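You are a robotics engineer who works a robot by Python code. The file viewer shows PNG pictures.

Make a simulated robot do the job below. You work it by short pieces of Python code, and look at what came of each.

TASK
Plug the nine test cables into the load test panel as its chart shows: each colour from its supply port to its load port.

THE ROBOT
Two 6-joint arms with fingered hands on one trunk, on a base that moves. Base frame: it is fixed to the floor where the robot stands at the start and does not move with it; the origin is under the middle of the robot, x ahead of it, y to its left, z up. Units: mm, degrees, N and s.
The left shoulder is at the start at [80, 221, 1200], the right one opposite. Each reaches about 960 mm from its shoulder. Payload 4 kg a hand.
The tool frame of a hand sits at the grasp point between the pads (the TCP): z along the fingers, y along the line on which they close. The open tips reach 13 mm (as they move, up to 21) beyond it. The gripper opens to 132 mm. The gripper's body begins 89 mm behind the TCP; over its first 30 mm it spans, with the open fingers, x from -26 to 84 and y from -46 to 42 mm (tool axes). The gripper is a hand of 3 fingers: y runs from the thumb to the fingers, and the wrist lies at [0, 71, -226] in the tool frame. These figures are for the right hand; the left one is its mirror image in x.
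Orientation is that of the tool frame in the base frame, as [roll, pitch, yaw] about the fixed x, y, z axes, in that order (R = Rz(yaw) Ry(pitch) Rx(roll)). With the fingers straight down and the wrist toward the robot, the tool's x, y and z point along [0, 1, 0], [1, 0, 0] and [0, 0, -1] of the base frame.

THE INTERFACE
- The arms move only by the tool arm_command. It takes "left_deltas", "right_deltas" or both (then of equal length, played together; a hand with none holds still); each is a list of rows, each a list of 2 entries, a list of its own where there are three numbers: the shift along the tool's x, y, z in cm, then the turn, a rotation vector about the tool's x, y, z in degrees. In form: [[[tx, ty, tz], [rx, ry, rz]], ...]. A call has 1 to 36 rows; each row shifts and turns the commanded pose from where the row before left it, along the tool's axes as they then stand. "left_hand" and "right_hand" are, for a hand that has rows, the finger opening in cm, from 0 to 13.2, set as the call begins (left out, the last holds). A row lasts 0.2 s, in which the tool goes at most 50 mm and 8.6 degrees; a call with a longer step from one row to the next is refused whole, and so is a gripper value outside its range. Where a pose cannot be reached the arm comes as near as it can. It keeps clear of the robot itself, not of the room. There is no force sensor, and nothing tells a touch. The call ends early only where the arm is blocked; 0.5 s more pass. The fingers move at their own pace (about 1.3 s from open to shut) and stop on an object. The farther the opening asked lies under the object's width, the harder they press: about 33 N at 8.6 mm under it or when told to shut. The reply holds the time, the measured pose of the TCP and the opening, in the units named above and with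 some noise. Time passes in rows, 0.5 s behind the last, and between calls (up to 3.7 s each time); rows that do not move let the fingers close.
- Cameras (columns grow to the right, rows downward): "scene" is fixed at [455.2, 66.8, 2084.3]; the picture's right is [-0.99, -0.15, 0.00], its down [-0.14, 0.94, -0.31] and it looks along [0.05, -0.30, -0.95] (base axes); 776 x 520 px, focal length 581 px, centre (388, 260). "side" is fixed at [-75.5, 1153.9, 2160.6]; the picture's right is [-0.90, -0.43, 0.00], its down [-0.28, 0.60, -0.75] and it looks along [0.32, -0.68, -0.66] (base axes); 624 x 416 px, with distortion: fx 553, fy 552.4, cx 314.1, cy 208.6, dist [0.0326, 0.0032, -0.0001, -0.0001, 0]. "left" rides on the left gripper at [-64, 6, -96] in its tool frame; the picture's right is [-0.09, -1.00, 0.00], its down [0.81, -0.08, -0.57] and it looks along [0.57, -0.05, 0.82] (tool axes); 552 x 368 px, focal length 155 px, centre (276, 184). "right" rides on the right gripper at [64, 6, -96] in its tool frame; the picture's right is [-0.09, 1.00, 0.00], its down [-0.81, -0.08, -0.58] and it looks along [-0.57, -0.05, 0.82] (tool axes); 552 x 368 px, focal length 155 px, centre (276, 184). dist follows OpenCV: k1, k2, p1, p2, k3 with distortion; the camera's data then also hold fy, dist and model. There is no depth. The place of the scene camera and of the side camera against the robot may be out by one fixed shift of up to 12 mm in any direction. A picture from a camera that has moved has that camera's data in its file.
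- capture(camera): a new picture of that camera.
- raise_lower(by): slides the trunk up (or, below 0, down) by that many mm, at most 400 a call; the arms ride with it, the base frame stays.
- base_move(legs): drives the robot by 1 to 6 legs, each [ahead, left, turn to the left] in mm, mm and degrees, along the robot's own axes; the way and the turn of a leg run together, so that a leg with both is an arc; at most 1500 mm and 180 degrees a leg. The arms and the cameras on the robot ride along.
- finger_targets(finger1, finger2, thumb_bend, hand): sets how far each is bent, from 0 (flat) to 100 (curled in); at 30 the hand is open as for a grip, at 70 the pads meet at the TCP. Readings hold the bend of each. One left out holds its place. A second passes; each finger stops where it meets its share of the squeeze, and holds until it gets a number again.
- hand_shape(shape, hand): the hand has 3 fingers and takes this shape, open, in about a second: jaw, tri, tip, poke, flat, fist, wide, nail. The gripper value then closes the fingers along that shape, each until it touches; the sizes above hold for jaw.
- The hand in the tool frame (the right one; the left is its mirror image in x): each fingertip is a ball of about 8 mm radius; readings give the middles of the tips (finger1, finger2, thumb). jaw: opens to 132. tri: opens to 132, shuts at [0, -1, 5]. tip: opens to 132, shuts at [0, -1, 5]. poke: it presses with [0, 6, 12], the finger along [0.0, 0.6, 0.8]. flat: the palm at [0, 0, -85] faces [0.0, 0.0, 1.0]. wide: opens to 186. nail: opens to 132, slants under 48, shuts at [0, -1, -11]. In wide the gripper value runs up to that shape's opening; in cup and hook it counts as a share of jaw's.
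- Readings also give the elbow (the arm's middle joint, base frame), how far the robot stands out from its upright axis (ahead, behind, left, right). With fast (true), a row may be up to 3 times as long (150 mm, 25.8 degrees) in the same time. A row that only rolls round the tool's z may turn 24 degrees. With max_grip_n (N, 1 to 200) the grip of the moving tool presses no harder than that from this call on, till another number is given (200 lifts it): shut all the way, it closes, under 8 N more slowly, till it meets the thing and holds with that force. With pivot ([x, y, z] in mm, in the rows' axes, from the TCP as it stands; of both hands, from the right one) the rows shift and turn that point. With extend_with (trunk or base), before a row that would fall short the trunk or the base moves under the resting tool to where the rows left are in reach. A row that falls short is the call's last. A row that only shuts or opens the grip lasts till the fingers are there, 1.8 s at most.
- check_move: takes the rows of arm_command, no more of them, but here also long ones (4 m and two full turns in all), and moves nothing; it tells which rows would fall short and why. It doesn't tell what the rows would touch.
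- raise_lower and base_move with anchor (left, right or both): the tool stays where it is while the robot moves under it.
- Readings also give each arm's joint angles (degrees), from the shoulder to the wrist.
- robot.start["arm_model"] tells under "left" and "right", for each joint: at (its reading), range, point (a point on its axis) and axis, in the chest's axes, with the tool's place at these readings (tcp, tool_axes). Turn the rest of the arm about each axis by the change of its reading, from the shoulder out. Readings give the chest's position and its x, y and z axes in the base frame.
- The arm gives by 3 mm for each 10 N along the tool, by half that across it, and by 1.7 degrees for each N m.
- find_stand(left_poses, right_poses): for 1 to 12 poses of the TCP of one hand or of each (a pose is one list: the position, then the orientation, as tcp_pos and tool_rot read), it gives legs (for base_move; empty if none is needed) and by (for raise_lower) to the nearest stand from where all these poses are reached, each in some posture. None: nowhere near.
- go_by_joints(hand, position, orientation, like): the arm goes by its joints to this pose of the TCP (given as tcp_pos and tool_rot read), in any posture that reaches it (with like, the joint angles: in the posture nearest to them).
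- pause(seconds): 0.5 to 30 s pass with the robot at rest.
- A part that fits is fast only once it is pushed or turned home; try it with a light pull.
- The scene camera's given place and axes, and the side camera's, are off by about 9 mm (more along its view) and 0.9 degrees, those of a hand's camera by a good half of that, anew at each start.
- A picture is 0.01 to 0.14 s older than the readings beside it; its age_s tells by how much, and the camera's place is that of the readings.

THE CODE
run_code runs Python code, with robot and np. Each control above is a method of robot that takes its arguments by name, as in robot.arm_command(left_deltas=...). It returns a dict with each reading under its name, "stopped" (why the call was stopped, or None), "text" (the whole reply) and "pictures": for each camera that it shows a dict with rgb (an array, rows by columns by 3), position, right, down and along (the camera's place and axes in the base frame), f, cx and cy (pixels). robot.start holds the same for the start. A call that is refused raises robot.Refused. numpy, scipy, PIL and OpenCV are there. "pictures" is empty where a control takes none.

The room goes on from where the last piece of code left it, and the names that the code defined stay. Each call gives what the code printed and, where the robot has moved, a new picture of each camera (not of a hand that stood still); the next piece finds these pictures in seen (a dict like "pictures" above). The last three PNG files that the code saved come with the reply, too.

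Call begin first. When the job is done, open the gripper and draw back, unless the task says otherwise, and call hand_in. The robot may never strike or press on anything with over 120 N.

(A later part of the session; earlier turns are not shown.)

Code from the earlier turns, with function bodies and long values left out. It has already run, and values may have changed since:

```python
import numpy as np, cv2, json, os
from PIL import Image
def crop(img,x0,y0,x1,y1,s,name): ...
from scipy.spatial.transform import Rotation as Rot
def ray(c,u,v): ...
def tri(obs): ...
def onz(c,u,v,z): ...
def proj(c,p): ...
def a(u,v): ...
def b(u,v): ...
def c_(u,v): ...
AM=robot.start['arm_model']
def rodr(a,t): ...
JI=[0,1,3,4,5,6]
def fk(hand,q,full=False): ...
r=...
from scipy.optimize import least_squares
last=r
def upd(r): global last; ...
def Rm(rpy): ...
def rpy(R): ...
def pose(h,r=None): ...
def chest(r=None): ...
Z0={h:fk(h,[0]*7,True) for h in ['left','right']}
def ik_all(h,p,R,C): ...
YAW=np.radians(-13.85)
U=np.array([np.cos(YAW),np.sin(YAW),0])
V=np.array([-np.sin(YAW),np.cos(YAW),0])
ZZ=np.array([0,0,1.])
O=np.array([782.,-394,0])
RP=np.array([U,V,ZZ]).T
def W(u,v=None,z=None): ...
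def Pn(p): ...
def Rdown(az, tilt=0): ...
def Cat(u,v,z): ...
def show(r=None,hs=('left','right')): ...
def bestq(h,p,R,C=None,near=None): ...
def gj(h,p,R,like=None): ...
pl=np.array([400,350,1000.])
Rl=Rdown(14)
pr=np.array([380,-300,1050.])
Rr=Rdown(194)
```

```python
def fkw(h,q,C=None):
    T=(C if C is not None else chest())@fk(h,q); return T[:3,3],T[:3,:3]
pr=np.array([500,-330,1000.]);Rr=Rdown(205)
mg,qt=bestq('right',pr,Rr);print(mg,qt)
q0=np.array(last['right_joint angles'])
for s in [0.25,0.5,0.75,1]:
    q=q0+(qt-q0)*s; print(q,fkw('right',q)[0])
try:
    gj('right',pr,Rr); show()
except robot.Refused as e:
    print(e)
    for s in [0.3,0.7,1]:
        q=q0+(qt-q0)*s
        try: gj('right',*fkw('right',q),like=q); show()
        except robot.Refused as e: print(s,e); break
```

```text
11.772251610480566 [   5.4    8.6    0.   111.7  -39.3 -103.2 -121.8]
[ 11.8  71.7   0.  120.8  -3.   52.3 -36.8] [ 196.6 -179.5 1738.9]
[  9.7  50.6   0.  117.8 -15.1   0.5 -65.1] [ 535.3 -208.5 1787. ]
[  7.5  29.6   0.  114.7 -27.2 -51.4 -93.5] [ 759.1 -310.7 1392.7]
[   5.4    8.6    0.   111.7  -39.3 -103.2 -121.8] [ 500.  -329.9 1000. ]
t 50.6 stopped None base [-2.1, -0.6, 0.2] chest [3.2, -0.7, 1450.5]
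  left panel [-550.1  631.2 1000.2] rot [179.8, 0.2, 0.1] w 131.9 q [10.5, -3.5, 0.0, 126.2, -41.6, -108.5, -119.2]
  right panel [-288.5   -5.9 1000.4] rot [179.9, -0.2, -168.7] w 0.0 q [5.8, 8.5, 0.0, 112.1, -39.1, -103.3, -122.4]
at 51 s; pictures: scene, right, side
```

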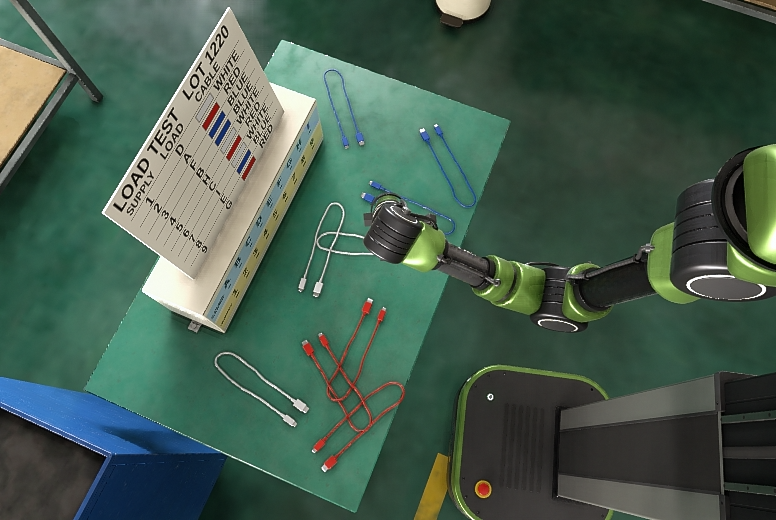

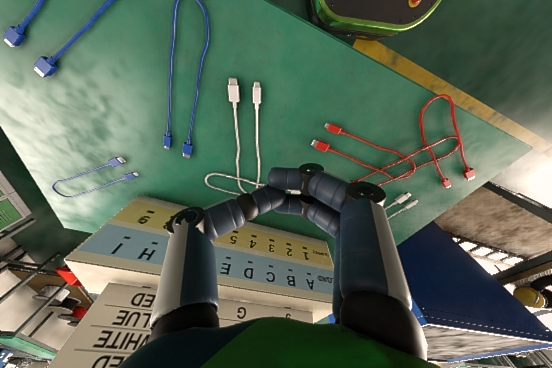

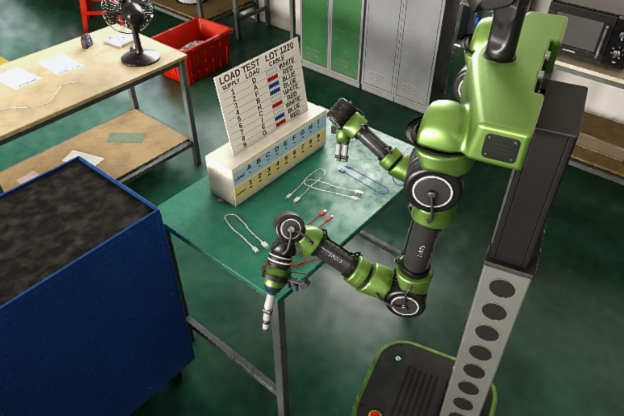

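```python
def basepn():
    x,y,hd=last['robot x, y, heading']; return Pn([x,y,0])[:2],hd-np.degrees(YAW)
def base_to(u,v,hd=0,anchor=None):
    b,h0=basepn(); legs=[]
    if abs(hd-h0)>1.0: legs.append([0,0,float(hd-h0)]); h0=hd
    d=np.array([u,v])-b; c,s=np.cos(np.radians(h0)),np.sin(np.radians(h0))
    if np.linalg.norm(d)>3: legs.append([float(c*d[0]+s*d[1]),float(-s*d[0]+c*d[1]),0])
    if not legs: return
    kw={'anchor':anchor} if anchor else {}
    return upd(robot.base_move(legs=legs,**kw))
S0=seen['scene']
base_to(-650,60); show(); print(basepn()); print(last['text'])
```

```text
t 56.2 stopped None base [167.7, -177.4, -13.6] chest [168.9, -178.8, 1449.6]
  left panel [-246.9  411.  1000.6] rot [179.8, 0.0, -13.7] w 131.9 q [10.6, -3.5, 0.0, 126.2, -41.6, -108.5, -119.2]
  right panel [-150.  -270.9 1000.9] rot [179.9, -0.2, 177.3] w 0.0 q [5.7, 8.4, 0.0, 112.2, -39.1, -103.3, -122.3]
(array([-648.3,   63.3]), np.float64(0.25))
time: 56.2
left_tcp_pos: [640.7, 64.1, 1000.6]
left_tool_rot: [179.8, 0.0, -13.7]
left_grip_width: 131.9
left_shape: jaw
left_bend: [30.0, 30.0, 30.0]
left_fingertips: [[-11.1, 74.1, 5.3], [11.4, 74.0, 5.4], [0.1, -75.4, 3.9]]
left_joint angles: [10.6, -3.5, 0.0, 126.2, -41.6, -108.5, -119.2]
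left_elbow: [311.7, 15.5, 1073.6]
right_tcp_pos: [571.5, -621.1, 1000.9]
right_tool_rot: [179.9, -0.2, 177.3]
right_grip_width: 0.0
right_shape: nail
right_bend: [77.0, 77.0, 63.0]
right_fingertips: [[11.8, 3.1, -10.9], [-11.8, 3.0, -11.4], [0.5, -1.8, -14.4]]
right_joint angles: [5.7, 8.4, 0.0, 112.2, -39.1, -103.3, -122.3]
right_elbow: [279.2, -445.0, 1086.0]
trunk travel left (down, up): [-703.0, 137.0]
robot x, y, heading: [167.7, -177.4, -13.6]
stands out: [547.0, 290.0, 437.0, 394.0]
chest position: [168.9, -178.8, 1449.6]
chest axes: [[0.9705, -0.2411, -0.0011], [0.2411, 0.9705, -0.0003], [0.0012, 0.0, 1.0]]
at 56 s; pictures: scene, right, left, side
```

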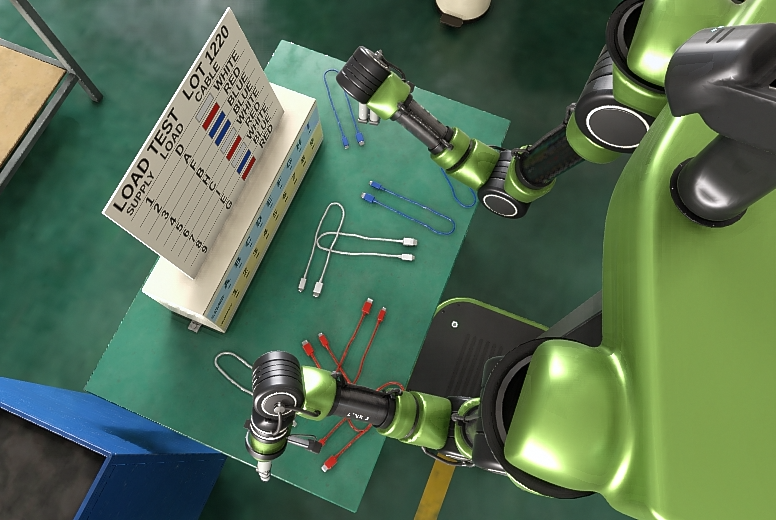

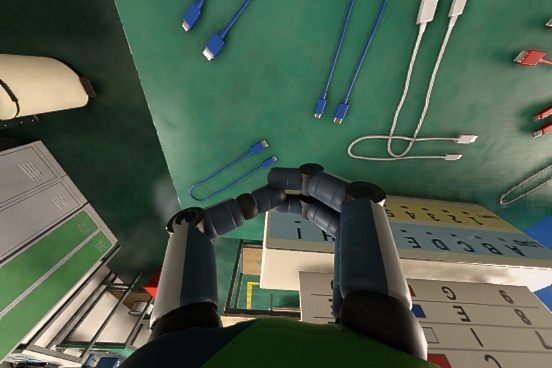

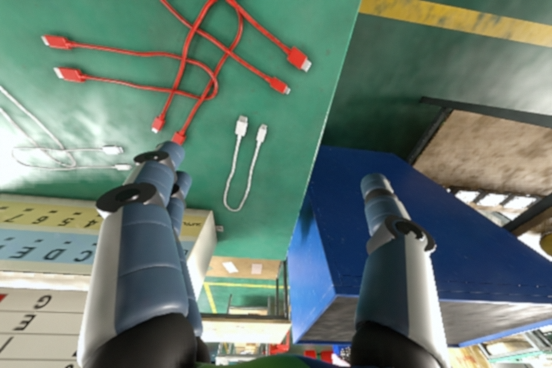

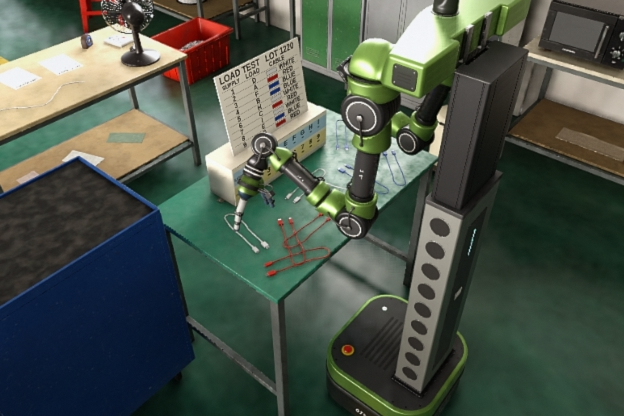

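```python
def rows_for(p0,R0,p1,R1,step=40,ang=7.5):
    rv=Rot.from_matrix(R0.T@R1).as_rotvec(); n=int(max(1,np.ceil(np.linalg.norm(p1-p0)/step),np.ceil(np.degrees(np.linalg.norm(rv))/ang)))
    rows=[]
    for i in range(n):
        Ri=R0@Rot.from_rotvec(rv*i/n).as_matrix()
        rows.append([[float(x) for x in Ri.T@(p1-p0)/n/10],[float(x) for x in np.degrees(rv)/n]])
    return rows
def pathmargin(h,p0,R0,p1,R1,q=None,n=12):
    q=np.array(q if q is not None else last[h+'_joint angles']); C=chest(); rv=Rot.from_matrix(R0.T@R1).as_rotvec(); worst=999
    rg=np.array(AM[h]['range'])
    for s in np.linspace(0,1,n+1)[1:]:
        o=ik_all(h,p0+(p1-p0)*s,R0@Rot.from_rotvec(rv*s).as_matrix(),C)
        if not o: return -999,q
        best=None
        for mg,qq in o:
            d=(qq-q+180)%360-180
            if best is None or np.abs(d).sum()<best[0]: best=(np.abs(d).sum(),q+d)
        q=best[1]; worst=min(worst,np.minimum(q-rg[:,0],rg[:,1]-q)[JI].min())
    return worst,q
def cmd(h,rows,w=None,**kw):
    for i in range(0,len(rows),36):
        k={h+'_deltas':rows[i:i+36]}
        if w is not None and i==0: k[h+'_hand']=float(w)/10
        r=upd(robot.arm_command(**k,**kw))
        if r['stopped']: print('STOPPED',r['stopped']); break
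    return r
def move(h,p,R=None,w=None,step=40,ang=7.5,force=False,**kw):
    p0,R0=pose(h); R=R0 if R is None else R; p=np.asarray(p,float)
    mg,q=pathmargin(h,p0,R0,p,R)
    if mg<0.5 and not force: raise RuntimeError(f'joint margin {mg:.1f} q={q}')
    return cmd(h,rows_for(p0,R0,p,R,step,ang),w,**kw)
def snap(h):
    r=robot.capture(camera=h); c=dict(r['pictures'][h])
    if h in('left','right'):
        if h+'_tcp_pos' in r: upd(r)
        c['tp'],c['tR']=pose(h); c['hand']=h
    return c
def up(img,x0,y0,x1,y1,s,rot=False):
    im=cv2.resize(np.asarray(img)[max(0,int(y0)):int(y1),max(0,int(x0)):int(x1)],None,fx=s,fy=s,interpolation=cv2.INTER_CUBIC)
    return im[::-1,::-1] if rot else im
def save(im,name='a.png'): Image.fromarray(np.ascontiguousarray(np.clip(im,0,255).astype(np.uint8))).save(name)
upd(robot.hand_shape(shape='jaw',hand='right'))
move('right',W(-120,-170,950),Rdown(180,-10),w=132); show(hs=['right'])
move('right',W(-55,-150,850),Rdown(180,-20)); show(hs=['right'])
c1=snap('right'); print({k:v for k,v in c1.items() if k!='rgb'})
save(up(c1['rgb'],140,130,420,330,4,True))
```

```text
t 60.4 stopped None base [167.7, -177.3, -13.7] chest [171.0, -180.3, 1448.9]
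  right panel [-119.3 -170.5  951.9] rot [-179.9, 10.2, 166.3] w 131.8 q [-8.4, 6.2, 0.0, 105.6, -42.6, -103.9, -91.7]
t 61.8 stopped None base [167.7, -177.3, -13.7] chest [171.3, -180.4, 1448.9]
  right panel [ -56.  -150.8  850.1] rot [179.9, 19.9, 166.0] w 131.8 q [-10.5, 9.0, 0.0, 83.5, -43.1, -83.6, -70.6]
{'position': array([ 603.9, -497.9,  917.8]), 'right': array([0.3, 0.9, 0. ]), 'down': array([ 0.5, -0.2,  0.8]), 'along': array([ 0.8, -0.2, -0.6]), 'f': 155.0, 'cx': 276.0, 'cy': 184.0, 'age_s': 0.024, 'tp': array([ 691.5, -527. ,  850.1]), 'tR': array([[-0.9,  0.2,  0.3],
       [ 0.2,  1. , -0.1],
       [-0.3,  0. , -0.9]]), 'hand': 'right'}
at 62 s; pictures: scene, right, side, a.png
```

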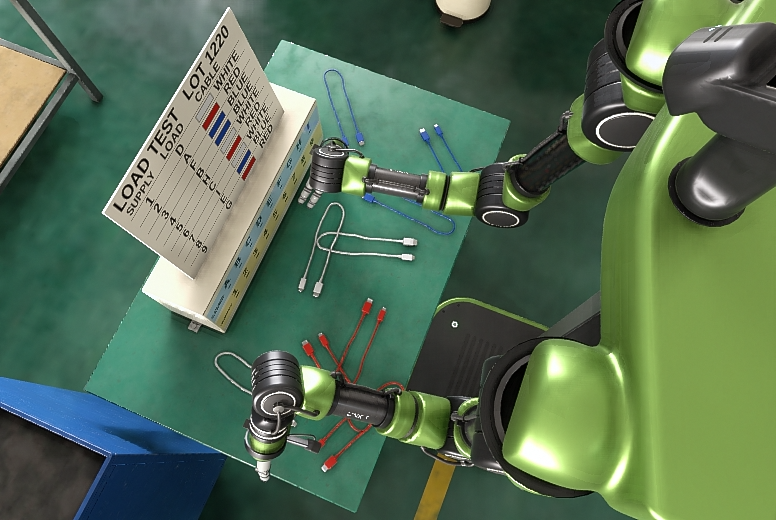

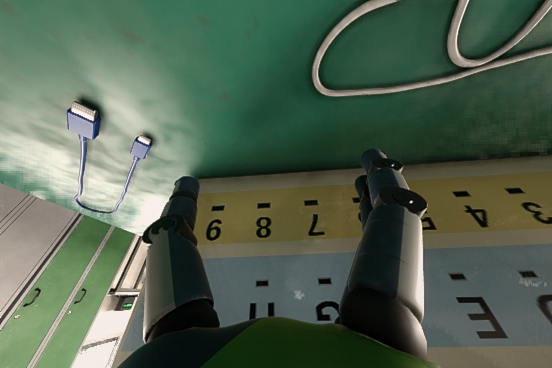

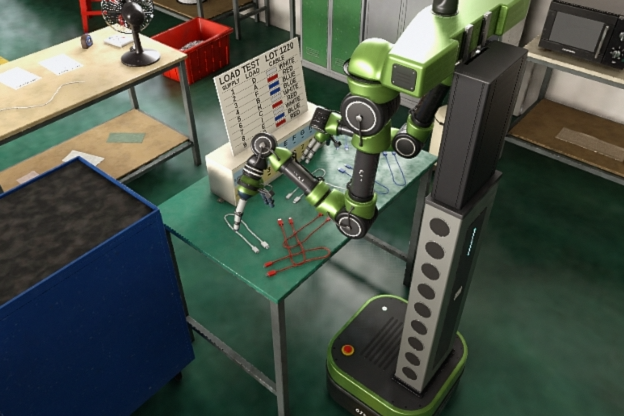

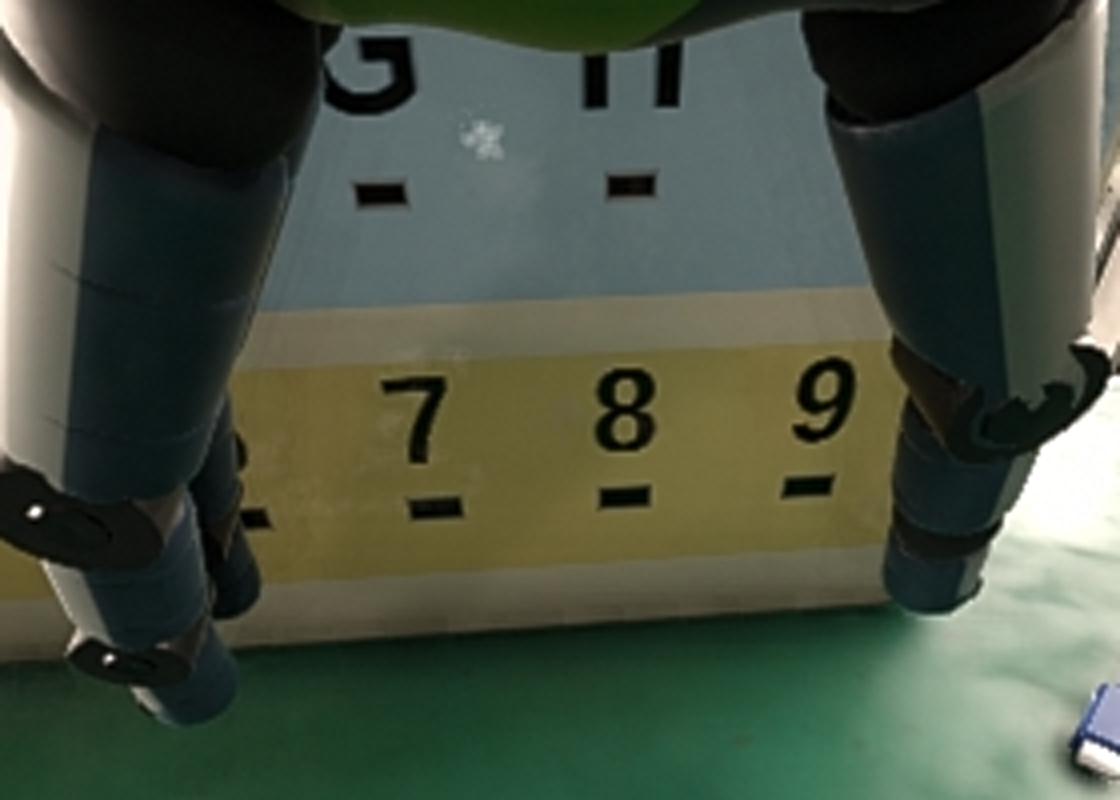

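```python
def gam(im,g=0.6): return (255*(np.clip(im,0,255)/255.)**g)
A=up(c1['rgb'],55,90,165,170,9,True)
B=gam(up(c1['rgb'],245,195,335,215,11,True),0.5)
C_=gam(up(c1['rgb'],245,272,335,292,11,True),0.5)
save(np.vstack([A,B,C_]))
```

```text
at 62 s; pictures: a.png
```

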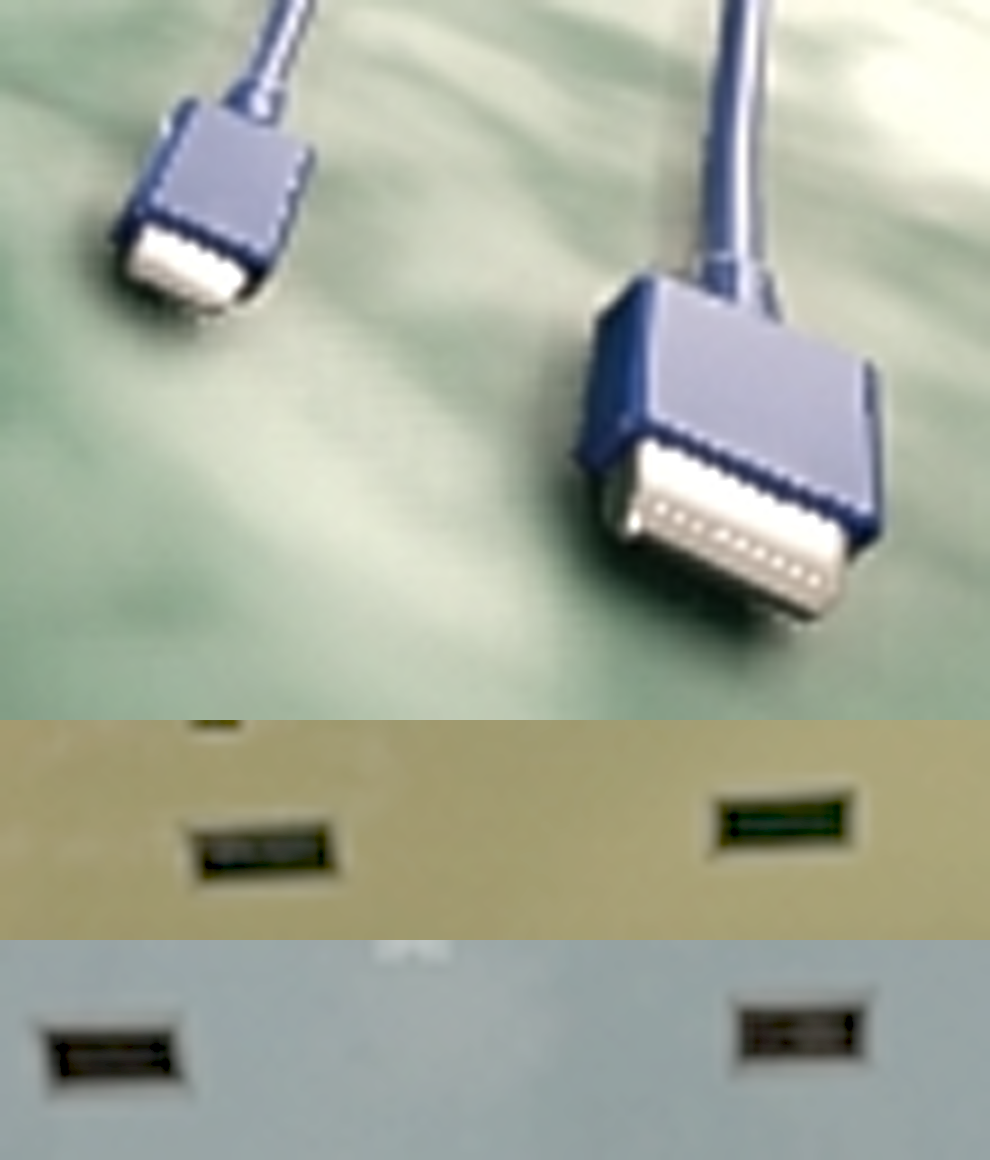

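```python
def Rt(az,tilt=0,roll=0): return Rdown(az,tilt)@rodr([1,0,0],np.radians(roll))
views=[c1]
plan=[(-45,-150,835,180,-10,0),(-90,-200,870,205,-25,0),(-100,-110,880,160,-25,0),(-70,-100,890,180,-35,12),(-70,-75,890,185,-30,-12),
(-50,-50,840,180,-15,0),(-50,-25,900,180,-15,0),(-100,0,870,210,-20,0),(-50,25,840,180,-25,0),(-130,50,880,185,-35,0),(-50,100,840,180,-15,0),(-55,125,900,185,-20,0),(-95,150,860,205,-20,0),(-55,175,845,185,-20,0)]
q=None;p0,R0=pose('right')
for u,v,z,az,t,ro in plan:
    mg,q=pathmargin('right',p0,R0,W(u,v,z),Rt(az,t,ro),q); p0,R0=W(u,v,z),Rt(az,t,ro); print(round(mg),q)
```

```text
27 [ -9.6  17.6   0.   71.  -41.  -87.5 -75.4]
29 [   2.4   -3.1    0.    99.7  -29.   -60.  -102. ]
11 [ -20.4    7.3    0.    89.4  -46.2 -104.4  -49.5]
12 [-24.9   5.7   0.   87.  -59.7 -92.  -50.4]
24 [-14.5   1.4   0.   98.  -33.3 -76.8 -71.8]
23 [-21.5  18.1   0.   70.3 -42.1 -91.8 -63.2]
14 [ -24.2   19.2    0.    78.7  -42.8 -100.6  -67.7]
16 [-26.6   4.1   0.   92.9 -39.7 -77.8 -84.3]
25 [-31.2  18.5   0.   67.5 -45.8 -90.4 -48.1]
21 [-41.7   3.5   0.   90.6 -51.2 -94.4 -44.5]
18 [-35.8  33.    0.   46.7 -39.7 -94.6 -46.8]
15 [-39.1  28.1   0.   64.1 -43.5 -99.8 -53.5]
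16 [-42.5  19.9   0.   70.  -43.8 -86.7 -63.9]
25 [-42.9  39.    0.   35.9 -41.9 -89.6 -38.9]
at 62 s; pictures: none, as the robot has not moved
```

```python
for u,v,z,az,t,ro in plan:
    move('right',W(u,v,z),Rt(az,t,ro))
    if last['stopped']: break
    p1,R1=pose('right')
    upd(robot.pause(seconds=0.5))
    c=snap('right'); views.append(c)
    print(Pn(p1)-[u,v,z],Pn(c['tp'])-[u,v,z],np.degrees(Rot.from_matrix(Rt(az,t,ro).T@c['tR']).as_rotvec()), last['chest position'], c['tR'].T@(c['position']-c['tp']))
save(np.vstack([np.hstack([cv2.resize(c['rgb'][::-1,::-1],(276,184),interpolation=cv2.INTER_AREA) for c in views[1+4*i:5+4*i]]) for i in range(3)]))
```

```text
[ 0.6  0.8 -1.8] [ 0.8  1.  -1.8] [-0.2 -0.1  0.1] [171.4, -180.4, 1448.9] [ 62.8   5.8 -96.9]
[ 1.4 -1.1  0.1] [ 0.9 -0.9  0.3] [ 0.   0.3 -0.1] [170.4, -180.5, 1448.9] [ 63.7   7.  -97.5]
[ 0.1  1.9 -1. ] [ 0.2  2.  -1.1] [-0.1 -0.3 -0.1] [171.0, -179.3, 1448.9] [ 62.8   4.9 -98.1]
[-0.  -1.2  1.3] [-0.  -1.2  1.4] [ 0.1  0.2 -0.2] [170.8, -179.3, 1448.9] [ 63.3   6.1 -96.2]
[-1.  -0.7  0.4] [-1.1 -0.7  0.4] [-0.1 -0.3  0.4] [170.7, -179.6, 1448.9] [ 63.2   6.5 -95.8]
[-0.3 -0.6 -0.2] [ 0.  -0.4 -0.4] [-0.1 -0.1 -0. ] [171.4, -179.3, 1448.9] [ 60.4   7.2 -96.9]
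[-0.4  0.9 -0.3] [-0.3  1.2  0.1] [ 0.3  0.3 -0.1] [171.3, -179.1, 1448.9] [ 62.7   7.7 -96. ]
[2.  0.6 0.2] [1.7 0.4 0.3] [ 0.2 -0.3  0. ] [170.7, -179.3, 1448.9] [ 63.1   6.5 -96.9]
[-1.8 -0.5  0.2] [-1.5 -0.6  0.1] [-0.2  0.3 -0.3] [171.3, -179.0, 1448.9] [ 62.6   8.  -95.3]
[-0.   0.7 -1.7] [-0.2  0.6 -1.3] [0.1 0.1 0.1] [170.6, -179.0, 1448.9] [ 61.5   7.2 -96.9]
[-0.   0.6  0.4] [ 0.5  1.4 -0.4] [ 0.1 -0.1  0.2] [171.7, -178.5, 1449.0] [ 62.9   7.  -96. ]
[ 0.1 -1.4  0.9] [-0.2 -1.5  0.8] [ 0.   0.1 -0.1] [171.4, -178.5, 1449.0] [ 64.1   7.4 -96. ]
[1.1 1.2 0.3] [0.9 1.3 0.4] [ 0.2 -0.  -0.1] [170.8, -179.6, 1450.4] [ 62.8   5.7 -96.9]
[-0.9  0.  -0.3] [-0.8  0.2 -0.3] [-0.2 -0.2  0. ] [171.3, -179.3, 1450.4] [ 63.1   6.3 -97.8]
at 88 s; pictures: scene, right, side, a.png
```

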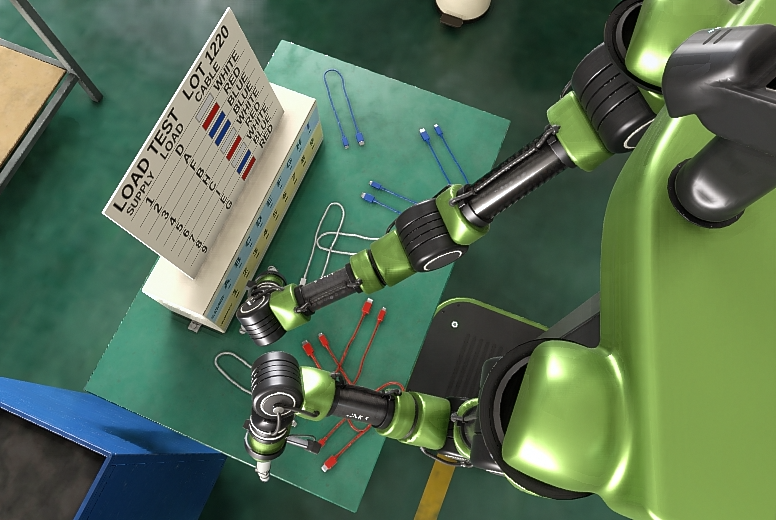

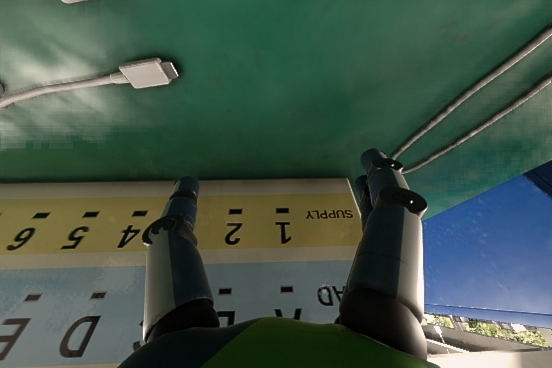

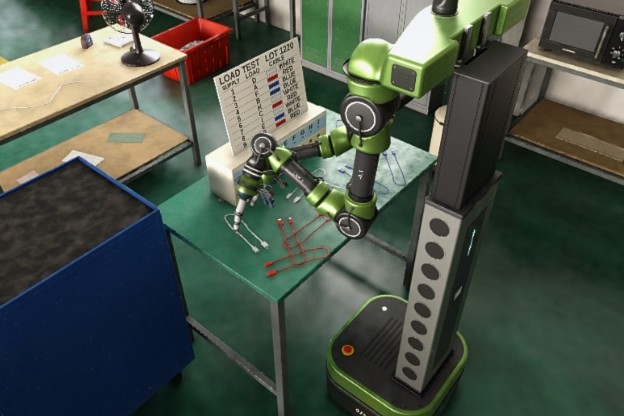

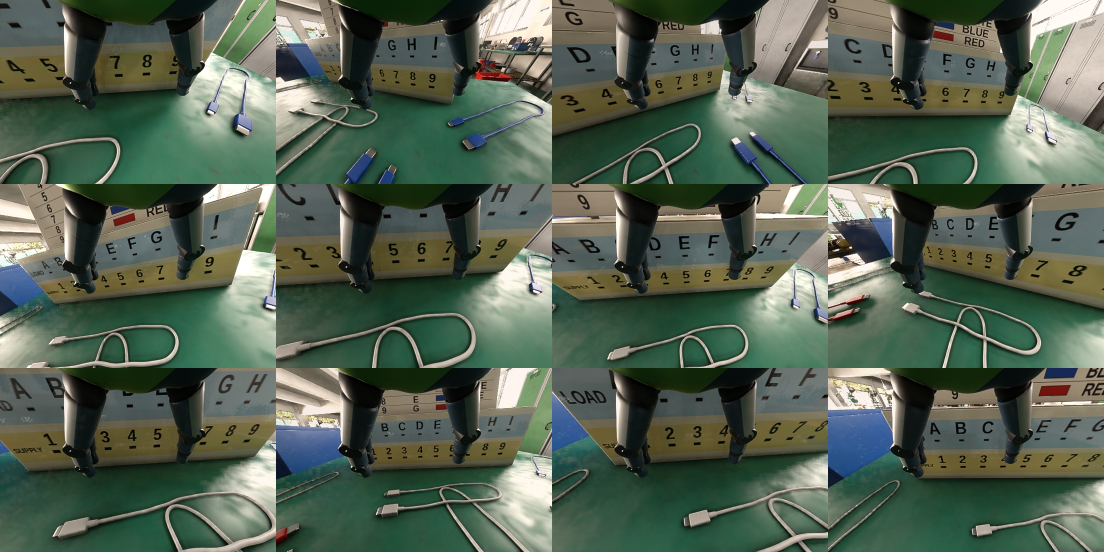

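```python
np.set_printoptions(precision=2,suppress=True,linewidth=170)
from scipy import ndimage as ndi
def camRT(c):
    R=np.array([c['right'],c['down'],c['along']],float).T
    U_,_,V_=np.linalg.svd(R); return U_@V_,np.array(c['position'],float)
def mkcam(R,t,f=155.,rgb=None,cx=276.,cy=184.): return dict(position=t,right=R[:,0],down=R[:,1],along=R[:,2],f=f,cx=cx,cy=cy,rgb=rgb)
def luma(im): return np.asarray(im,float)@[0.299,0.587,0.114]
print(repr(views[3]['right'].tolist()))
# hand mask (jaw open)
st=np.stack([c['rgb'] for c in views]).astype(float)
maskR=np.zeros((368,552),np.uint8)
cv2.fillPoly(maskR,[np.array([(172,172),(203,172),(202,240),(222,320),(275,313),(335,320),(352,240),(352,175),(358,145),(385,145),(410,165),(432,200),(428,368),(115,368),(140,335),(138,230)])],1)
PORT={}
for i in range(9):
    PORT[str(i+1)]=np.array([0,200-50*i,844.]); PORT['ABCDEFGHI'[i]]=np.array([0,200-50*i,915.])
def blobs(c,mask):
    g=luma(c['rgb']); bg=ndi.grey_closing(g,size=(15,25)); d=1-g/np.maximum(bg,1)
    lab,n=ndi.label(d>0.45); out=[]
    for i,s in enumerate(ndi.find_objects(lab)):
        m=lab==i+1; a=m.sum()
        if a<6 or a>400 or (mask[m]>0).any(): continue
        ys,xs=np.nonzero(m); hull=cv2.contourArea(cv2.convexHull(np.c_[xs,ys].astype(np.int32)))
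        if hull>a*1.05: continue
        out.append((xs.mean(),ys.mean(),a))
    return np.array(out)
ims=[]
for c in views[:12]:
    im=c['rgb'].copy(); bl=blobs(c,maskR)
    for x,y,a_ in bl: cv2.circle(im,(int(x),int(y)),6,(0,255,0),1)
    for k,p in PORT.items():
        x,y=proj(c,W(p)); 
        if abs(x)<2000 and abs(y)<2000: cv2.circle(im,(int(x),int(y)),2,(255,0,0),-1)
    ims.append(im[150:340])
save(np.vstack([np.hstack(ims[0:2]),np.hstack(ims[2:4]),np.hstack(ims[6:8]),np.hstack(ims[8:10])]))
```

```text
[0.6208, 0.7829, 0.0419]
at 88 s; pictures: a.png
```

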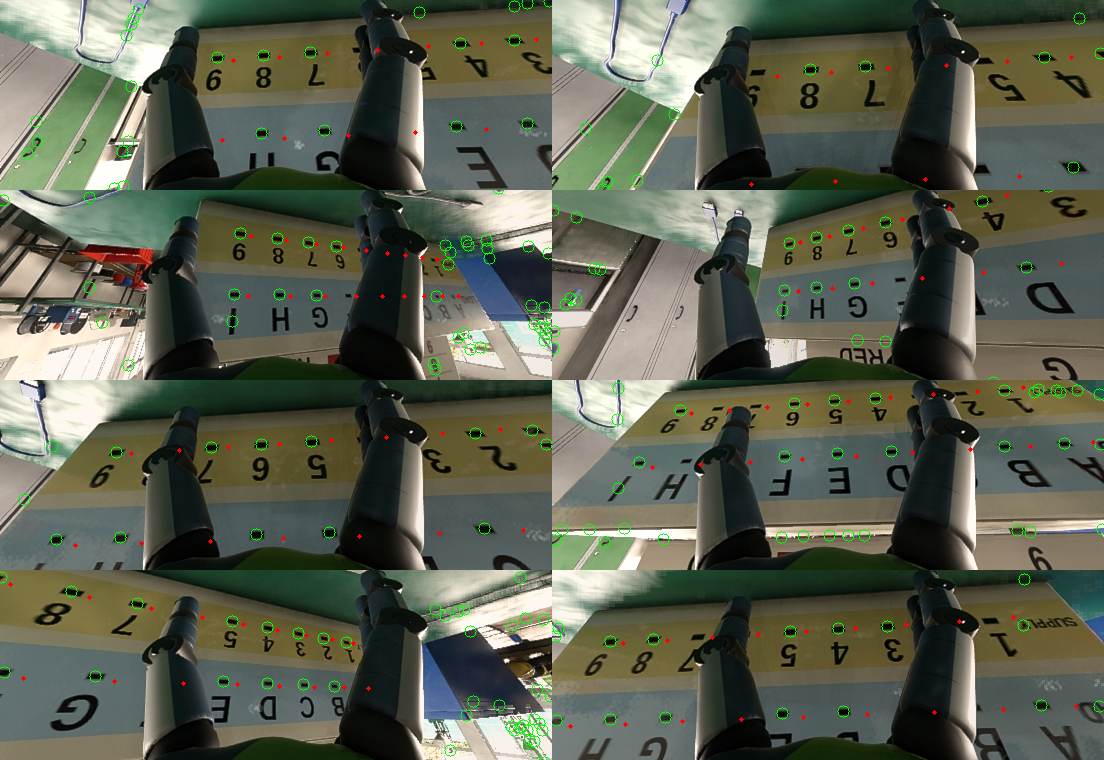

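```python
NAMES=list('123456789ABCDEFGHI')
def grid(pitch,dz):
    return {k:np.array([0,(4-i%9)*pitch,dz*(i//9)]) for i,k in enumerate(NAMES)}
obs=[]
for i,c in enumerate(views):
    bl=blobs(c,maskR)
    for k,p in PORT.items():
        uv=proj(c,W(p+[0,-16,-3])); d=np.linalg.norm(bl[:,:2]-uv,axis=1); j=d.argmin()
        sc=np.linalg.norm(proj(c,W(p+[0,-16,7]))-uv)
        if d[j]<max(3,0.6*sc): obs.append((i,k,bl[j,0],bl[j,1]))
print(len(obs))
def model(x,c,src):
    Rp=RP@Rot.from_rotvec(np.radians(x[3:6])).as_matrix(); Op=W(x[:3])
    if src=='cam': R,t=camRT(c)
    else: R=c['tR']@RCN; t=c['tp']+c['tR']@TCN
    R2=R@Rot.from_rotvec(np.radians(x[11:14])).as_matrix(); t2=t+R@x[8:11]
    return Rp,Op,mkcam(R2,t2,f=x[14])
RCN=Rot.from_matrix([c['tR'].T@camRT(c)[0] for c in views]).mean().as_matrix(); TCN=np.mean([c['tR'].T@(c['position']-c['tp']) for c in views],0)
print(RCN,TCN)
def res(x,src,obs):
    G=grid(x[6],x[7]); M=[model(x,c,src) for c in views]
    return np.concatenate([(proj(M[i][2],M[i][1]+M[i][0]@G[k])-[u,v]) for i,k,u,v in obs]+[[(x[14]-155)*10]])
for src in ['cam','tcp']:
    s=least_squares(res,np.array([0,-16,841,0,0,0,50,71,0,0,0,0,0,0,155.]),args=(src,obs),loss='soft_l1',f_scale=0.5)
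    print(src,s.x,np.median(np.abs(s.fun)),np.std(s.fun))
    if src=='cam': xc=s.x
```

```text
147
[[-0.09 -0.81 -0.57]
 [ 1.   -0.08 -0.05]
 [-0.   -0.58  0.82]] [ 62.83   6.7  -96.53]
cam [ -5.96 -16.31 844.05   0.08  -0.06  -0.79  49.98  70.18   2.14  -3.15  -7.3   -0.21  -0.4   -0.14 155.02] 0.3933273776339661 1.0008575843611003
tcp [ -7.01 -15.21 844.1   -0.06  -0.15  -1.01  50.07  70.28   4.    -4.09  -8.11  -0.29  -0.58  -0.16 155.01] 0.32153438263759426 0.8220495704196741
at 88 s; pictures: none, as the robot has not moved
```

```python
def rectify(c,org,ex,ey,hw,hh,res_=0.2,img=None,interp=cv2.INTER_LINEAR):
    xs=np.arange(-hw,hw+1e-6,res_); ys=np.arange(-hh,hh+1e-6,res_)
    X,Y=np.meshgrid(xs,ys); Pw=org+X[...,None]*ex+Y[...,None]*ey
    uv=proj(c,Pw).astype(np.float32)
    img=c['rgb'] if img is None else img
    return cv2.remap(img,uv[...,0],uv[...,1],interp),X,Y,uv
def findport(c,org,ex,ey,mask,isA,g=None):
    g=luma(c['rgb']).astype(np.float32) if g is None else g
    o=org.copy(); hw,hh=(10,5.5) if isA else (8,4.8)
    if (o-c['position'])@c['along']<30: return None
    for it in range(3):
        pa,X,Y,uv=rectify(c,o,ex,ey,hw,hh,0.2,g)
        if uv[...,0].min()<1 or uv[...,0].max()>550 or uv[...,1].min()<1 or uv[...,1].max()>366: return None
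        if mask is not None and mask[np.round(uv[...,1]).astype(int),np.round(uv[...,0]).astype(int)].any(): return None
        edge=np.r_[pa[0],pa[-1],pa[:,0],pa[:,-1]]; bg=np.median(edge)
        d=np.clip((0.85-pa/bg)/0.5,0,1)
        lab,n=ndi.label(d>0)
        if n==0: return None
        k=np.argmax(ndi.sum(d,lab,range(1,n+1)))+1; d=d*(lab==k)
        s=d.sum(); mx=(d*X).sum()/s; my=(d*Y).sum()/s
        o=o+mx*ex+my*ey
    area=s*0.04; w=np.sqrt(12*(d*(X-mx)**2).sum()/s)
    if (d[0].max()>0 or d[-1].max()>0 or d[:,0].max()>0 or d[:,-1].max()>0) or area<15: return None
    return proj(c,o),w,area/w
x=xc.copy()
for rep in range(2):
    obs2=[];sz={True:[],False:[]}
    for i,c in enumerate(views):
        Rp,Op,cc=model(x,c,'cam'); cc['rgb']=c['rgb']; G=grid(x[6],x[7]); g=luma(c['rgb']).astype(np.float32)
        for k in NAMES:
            f=findport(cc,Op+Rp@G[k],-Rp[:,1],-Rp[:,2],maskR,k.isdigit(),g)
            if f: obs2.append((i,k,*f[0])); sz[k.isdigit()].append(f[1:])
    for src in ['tcp','cam']:
        s=least_squares(res,x,args=(src,obs2),loss='soft_l1',f_scale=0.5); print(src,len(obs2),s.x,np.median(np.abs(s.fun)),np.std(s.fun))
    x=s.x
print(np.median(sz[True],0),np.median(sz[False],0))
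G=grid(50,70)
for i,c in enumerate(views):
    ob=[o for o in obs2 if o[0]==i]
    Rp,Op,cc=model(x,c,'cam'); R,t=camRT(cc)
    def rr(y):
        c2=mkcam(R@Rot.from_rotvec(np.radians(y[3:])).as_matrix(),t+RP@y[:3])
        return np.concatenate([proj(c2,Op+Rp@G[k])-[u,v] for _,k,u,v in ob])
    s=least_squares(rr,np.zeros(6),loss='soft_l1',f_scale=0.2); ct=model(x,c,'tcp')[2]
    print(i,len(ob),s.x,'rms %.2f'%np.std(s.fun),'tcp-cam',(ct['position']-t)@RP)
```

```text
tcp 135 [ -6.93 -15.78 845.39  -0.04  -0.31  -1.1   50.06  70.28   3.52  -3.23  -8.81  -0.38  -0.59  -0.13 155.  ] 0.29665222651945555 0.5425833150559719
cam 135 [ -6.08 -16.74 845.42   0.12   0.05  -0.84  50.    70.17   1.7   -1.91  -8.17  -0.18  -0.38  -0.09 155.01] 0.3699126382334157 0.7512058983218161
tcp 135 [ -6.93 -15.78 845.4   -0.04  -0.31  -1.1   50.06  70.28   3.51  -3.23  -8.81  -0.38  -0.59  -0.13 155.  ] 0.2959744161987885 0.5425376461082619
cam 135 [ -6.08 -16.75 845.42   0.12   0.05  -0.84  50.    70.17   1.7   -1.91  -8.17  -0.18  -0.38  -0.09 155.01] 0.370335169795851 0.7512230293457974
[13.74  6.08] [9.96 3.91]
0 9 [ 0.81 -0.89  0.73  0.08  0.13 -0.07] rms 0.07 tcp-cam [ 0.09 -0.5   1.69]
1 4 [ 0.64  0.52 -0.27  0.03  0.08 -0.09] rms 0.04 tcp-cam [ 0.08  0.89 -0.36]
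2 7 [ 1.72 -0.51 -1.29 -0.02  0.21 -0.03] rms 0.04 tcp-cam [ 1.21  0.26 -0.44]
3 10 [ 1.52  0.32 -0.67  0.03  0.01 -0.13] rms 0.06 tcp-cam [ 1.22  1.53 -1.47]
4 9 [ 0.43  0.7   0.57  0.16  0.06 -0.  ] rms 0.05 tcp-cam [0.28 0.65 0.45]
5 11 [0.57 0.07 0.02 0.07 0.05 0.02] rms 0.07 tcp-cam [-0.    0.03  0.84]
6 8 [-1.06  0.03 -0.96  0.11  0.04 -0.03] rms 0.12 tcp-cam [-2.21 -0.53 -0.96]
7 11 [ 0.06 -0.56 -0.05 -0.03 -0.04 -0.05] rms 0.13 tcp-cam [-0.3  -0.98  0.48]
8 11 [-0.58 -0.27 -0.53 -0.1   0.07  0.01] rms 0.07 tcp-cam [ 0.17  0.38 -0.3 ]
9 10 [-0.33 -0.22 -0.42 -0.15  0.01 -0.02] rms 0.05 tcp-cam [-0.72 -1.33  1.05]
10 12 [-0.28 -0.24 -0.84  0.09  0.05 -0.  ] rms 0.05 tcp-cam [-0.88 -0.62 -1.06]
11 7 [-0.39 -0.77  0.68 -0.01 -0.07 -0.11] rms 0.06 tcp-cam [-0.12 -0.32  0.53]
12 12 [ 0.85 -0.69  0.51  0.03  0.02 -0.11] rms 0.06 tcp-cam [ 1.04 -0.57  0.99]
13 7 [-1.02  0.34 -0.45 -0.15  0.02 -0.05] rms 0.06 tcp-cam [-0.32  0.98 -0.32]
14 7 [ 0.65  0.6  -0.82 -0.06  0.03  0.01] rms 0.10 tcp-cam [ 0.6   0.41 -1.09]
at 88 s; pictures: none, as the robot has not moved
```

```python
Onew=W(-6.5,-16.3,0); YAW=np.radians(-14.8)
U=np.array([np.cos(YAW),np.sin(YAW),0]);V=np.array([-np.sin(YAW),np.cos(YAW),0]); RP=np.array([U,V,ZZ]).T; O=Onew
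ZA=845.4; PORT={k:g+[0,0,ZA] for k,g in grid(50,70).items()}
viewsR=views; obsR=obs2
move('right',W(-130,0,930),Rdown(185,-15)); move('right',W(-150,-330,960),Rdown(200,-10)); show()
planL=[(-120,330,950,0,15,0),(-55,170,850,0,20,0),(-90,220,870,-25,25,0),(-100,130,880,20,25,0),(-70,100,890,0,35,-12),(-70,75,890,-5,30,12),
(-50,50,840,0,15,0),(-50,25,900,0,15,0),(-100,50,870,-35,20,0),(-110,100,860,-60,10,0),(-50,-25,840,0,25,0),(-130,-50,880,-5,35,0)]
q=None;p0,R0=pose('left')
for u,v,z,az,t,ro in planL:
    mg,q=pathmargin('left',p0,R0,W(u,v,z),Rt(az,t,ro),q); p0,R0=W(u,v,z),Rt(az,t,ro); print(round(mg),q)
```

```text
t 92.2 stopped None base [167.7, -177.3, -13.7] chest [170.8, -181.1, 1449.5]
  left panel [-247.46  421.85 1000.4 ] rot [179.9, 0.1, -13.7] w 131.9 q [10.5, -3.4, 0.0, 126.1, -41.6, -108.5, -119.2]
  right panel [-153.26 -330.44  959.5 ] rot [-180.0, 10.4, -175.1] w 131.8 q [20.7, -0.1, 0.0, 114.7, -24.4, -81.1, -129.3]
7 [ -5.05   2.81   0.   108.73 -41.39 -97.63 -91.3 ]
18 [-24.3   14.42   0.    76.11 -43.91 -91.32 -59.98]
25 [-15.1   -1.72   0.    98.08 -37.67 -69.06 -86.44]
4 [ -33.47   14.63    0.     79.56  -44.   -111.41  -38.54]
6 [-30.99   5.4    0.    91.29 -41.61 -83.36 -50.91]
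14 [ -40.6    18.75    0.     71.01  -56.96 -101.22  -46.37]
14 [-34.79  29.55   0.    52.43 -40.23 -95.16 -49.55]
11 [ -36.89   30.47    0.     61.05  -40.88 -103.78  -54.22]
13 [-35.56   9.04   0.    86.61 -40.76 -78.91 -80.92]
37 [ -27.57    5.8     0.     90.7   -30.01  -68.   -115.37]
24 [-43.15  35.07   0.    40.62 -43.84 -90.92 -33.09]
15 [-53.61  18.66   0.    70.52 -50.17 -99.9  -33.44]
at 92 s; pictures: scene, right, side
```

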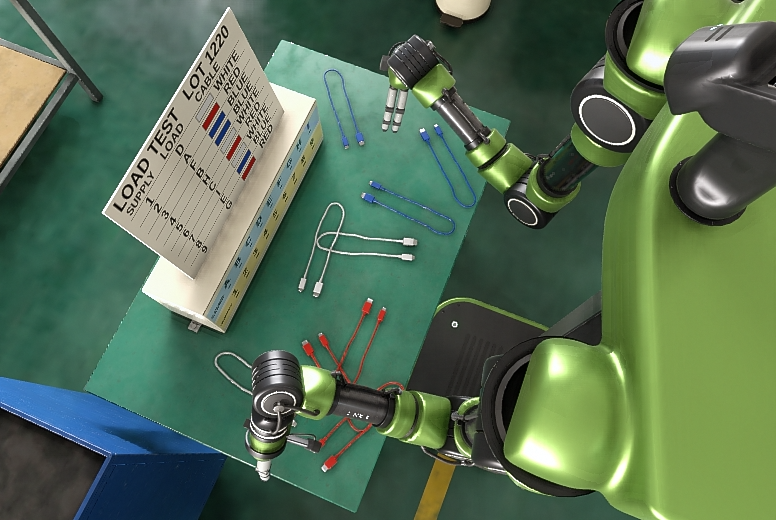

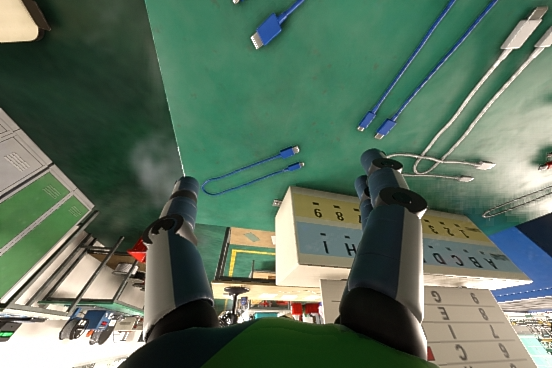

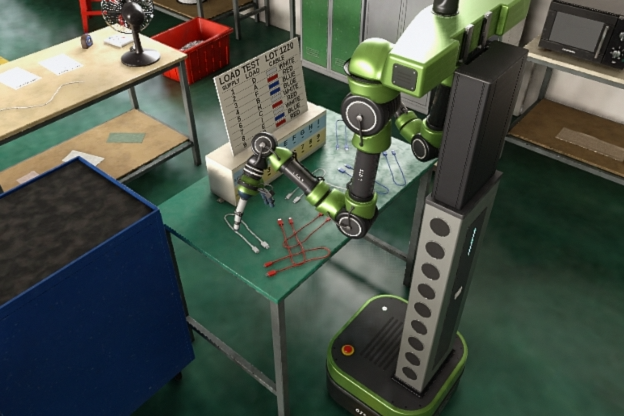

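```python
planL[9]=(-130,100,860,-60,10,0)
viewsL=[]
for u,v,z,az,t,ro in planL:
    move('left',W(u,v,z),Rt(az,t,ro))
    if last['stopped']: break
    upd(robot.pause(seconds=0.5)); viewsL.append(snap('left'))
ims=[]
for c in viewsL[1:9]:
    im=c['rgb'].copy()
    for k,p in PORT.items():
        x_,y_=proj(c,W(p))
        if abs(x_)<2000 and abs(y_)<2000: cv2.circle(im,(int(x_),int(y_)),2,(255,0,0),-1)
    ims.append(im[130:368])
save(np.vstack([np.hstack(ims[0:2]),np.hstack(ims[2:4]),np.hstack(ims[4:6])]))
```

```text
at 116 s; pictures: scene, left, side, a.png
```

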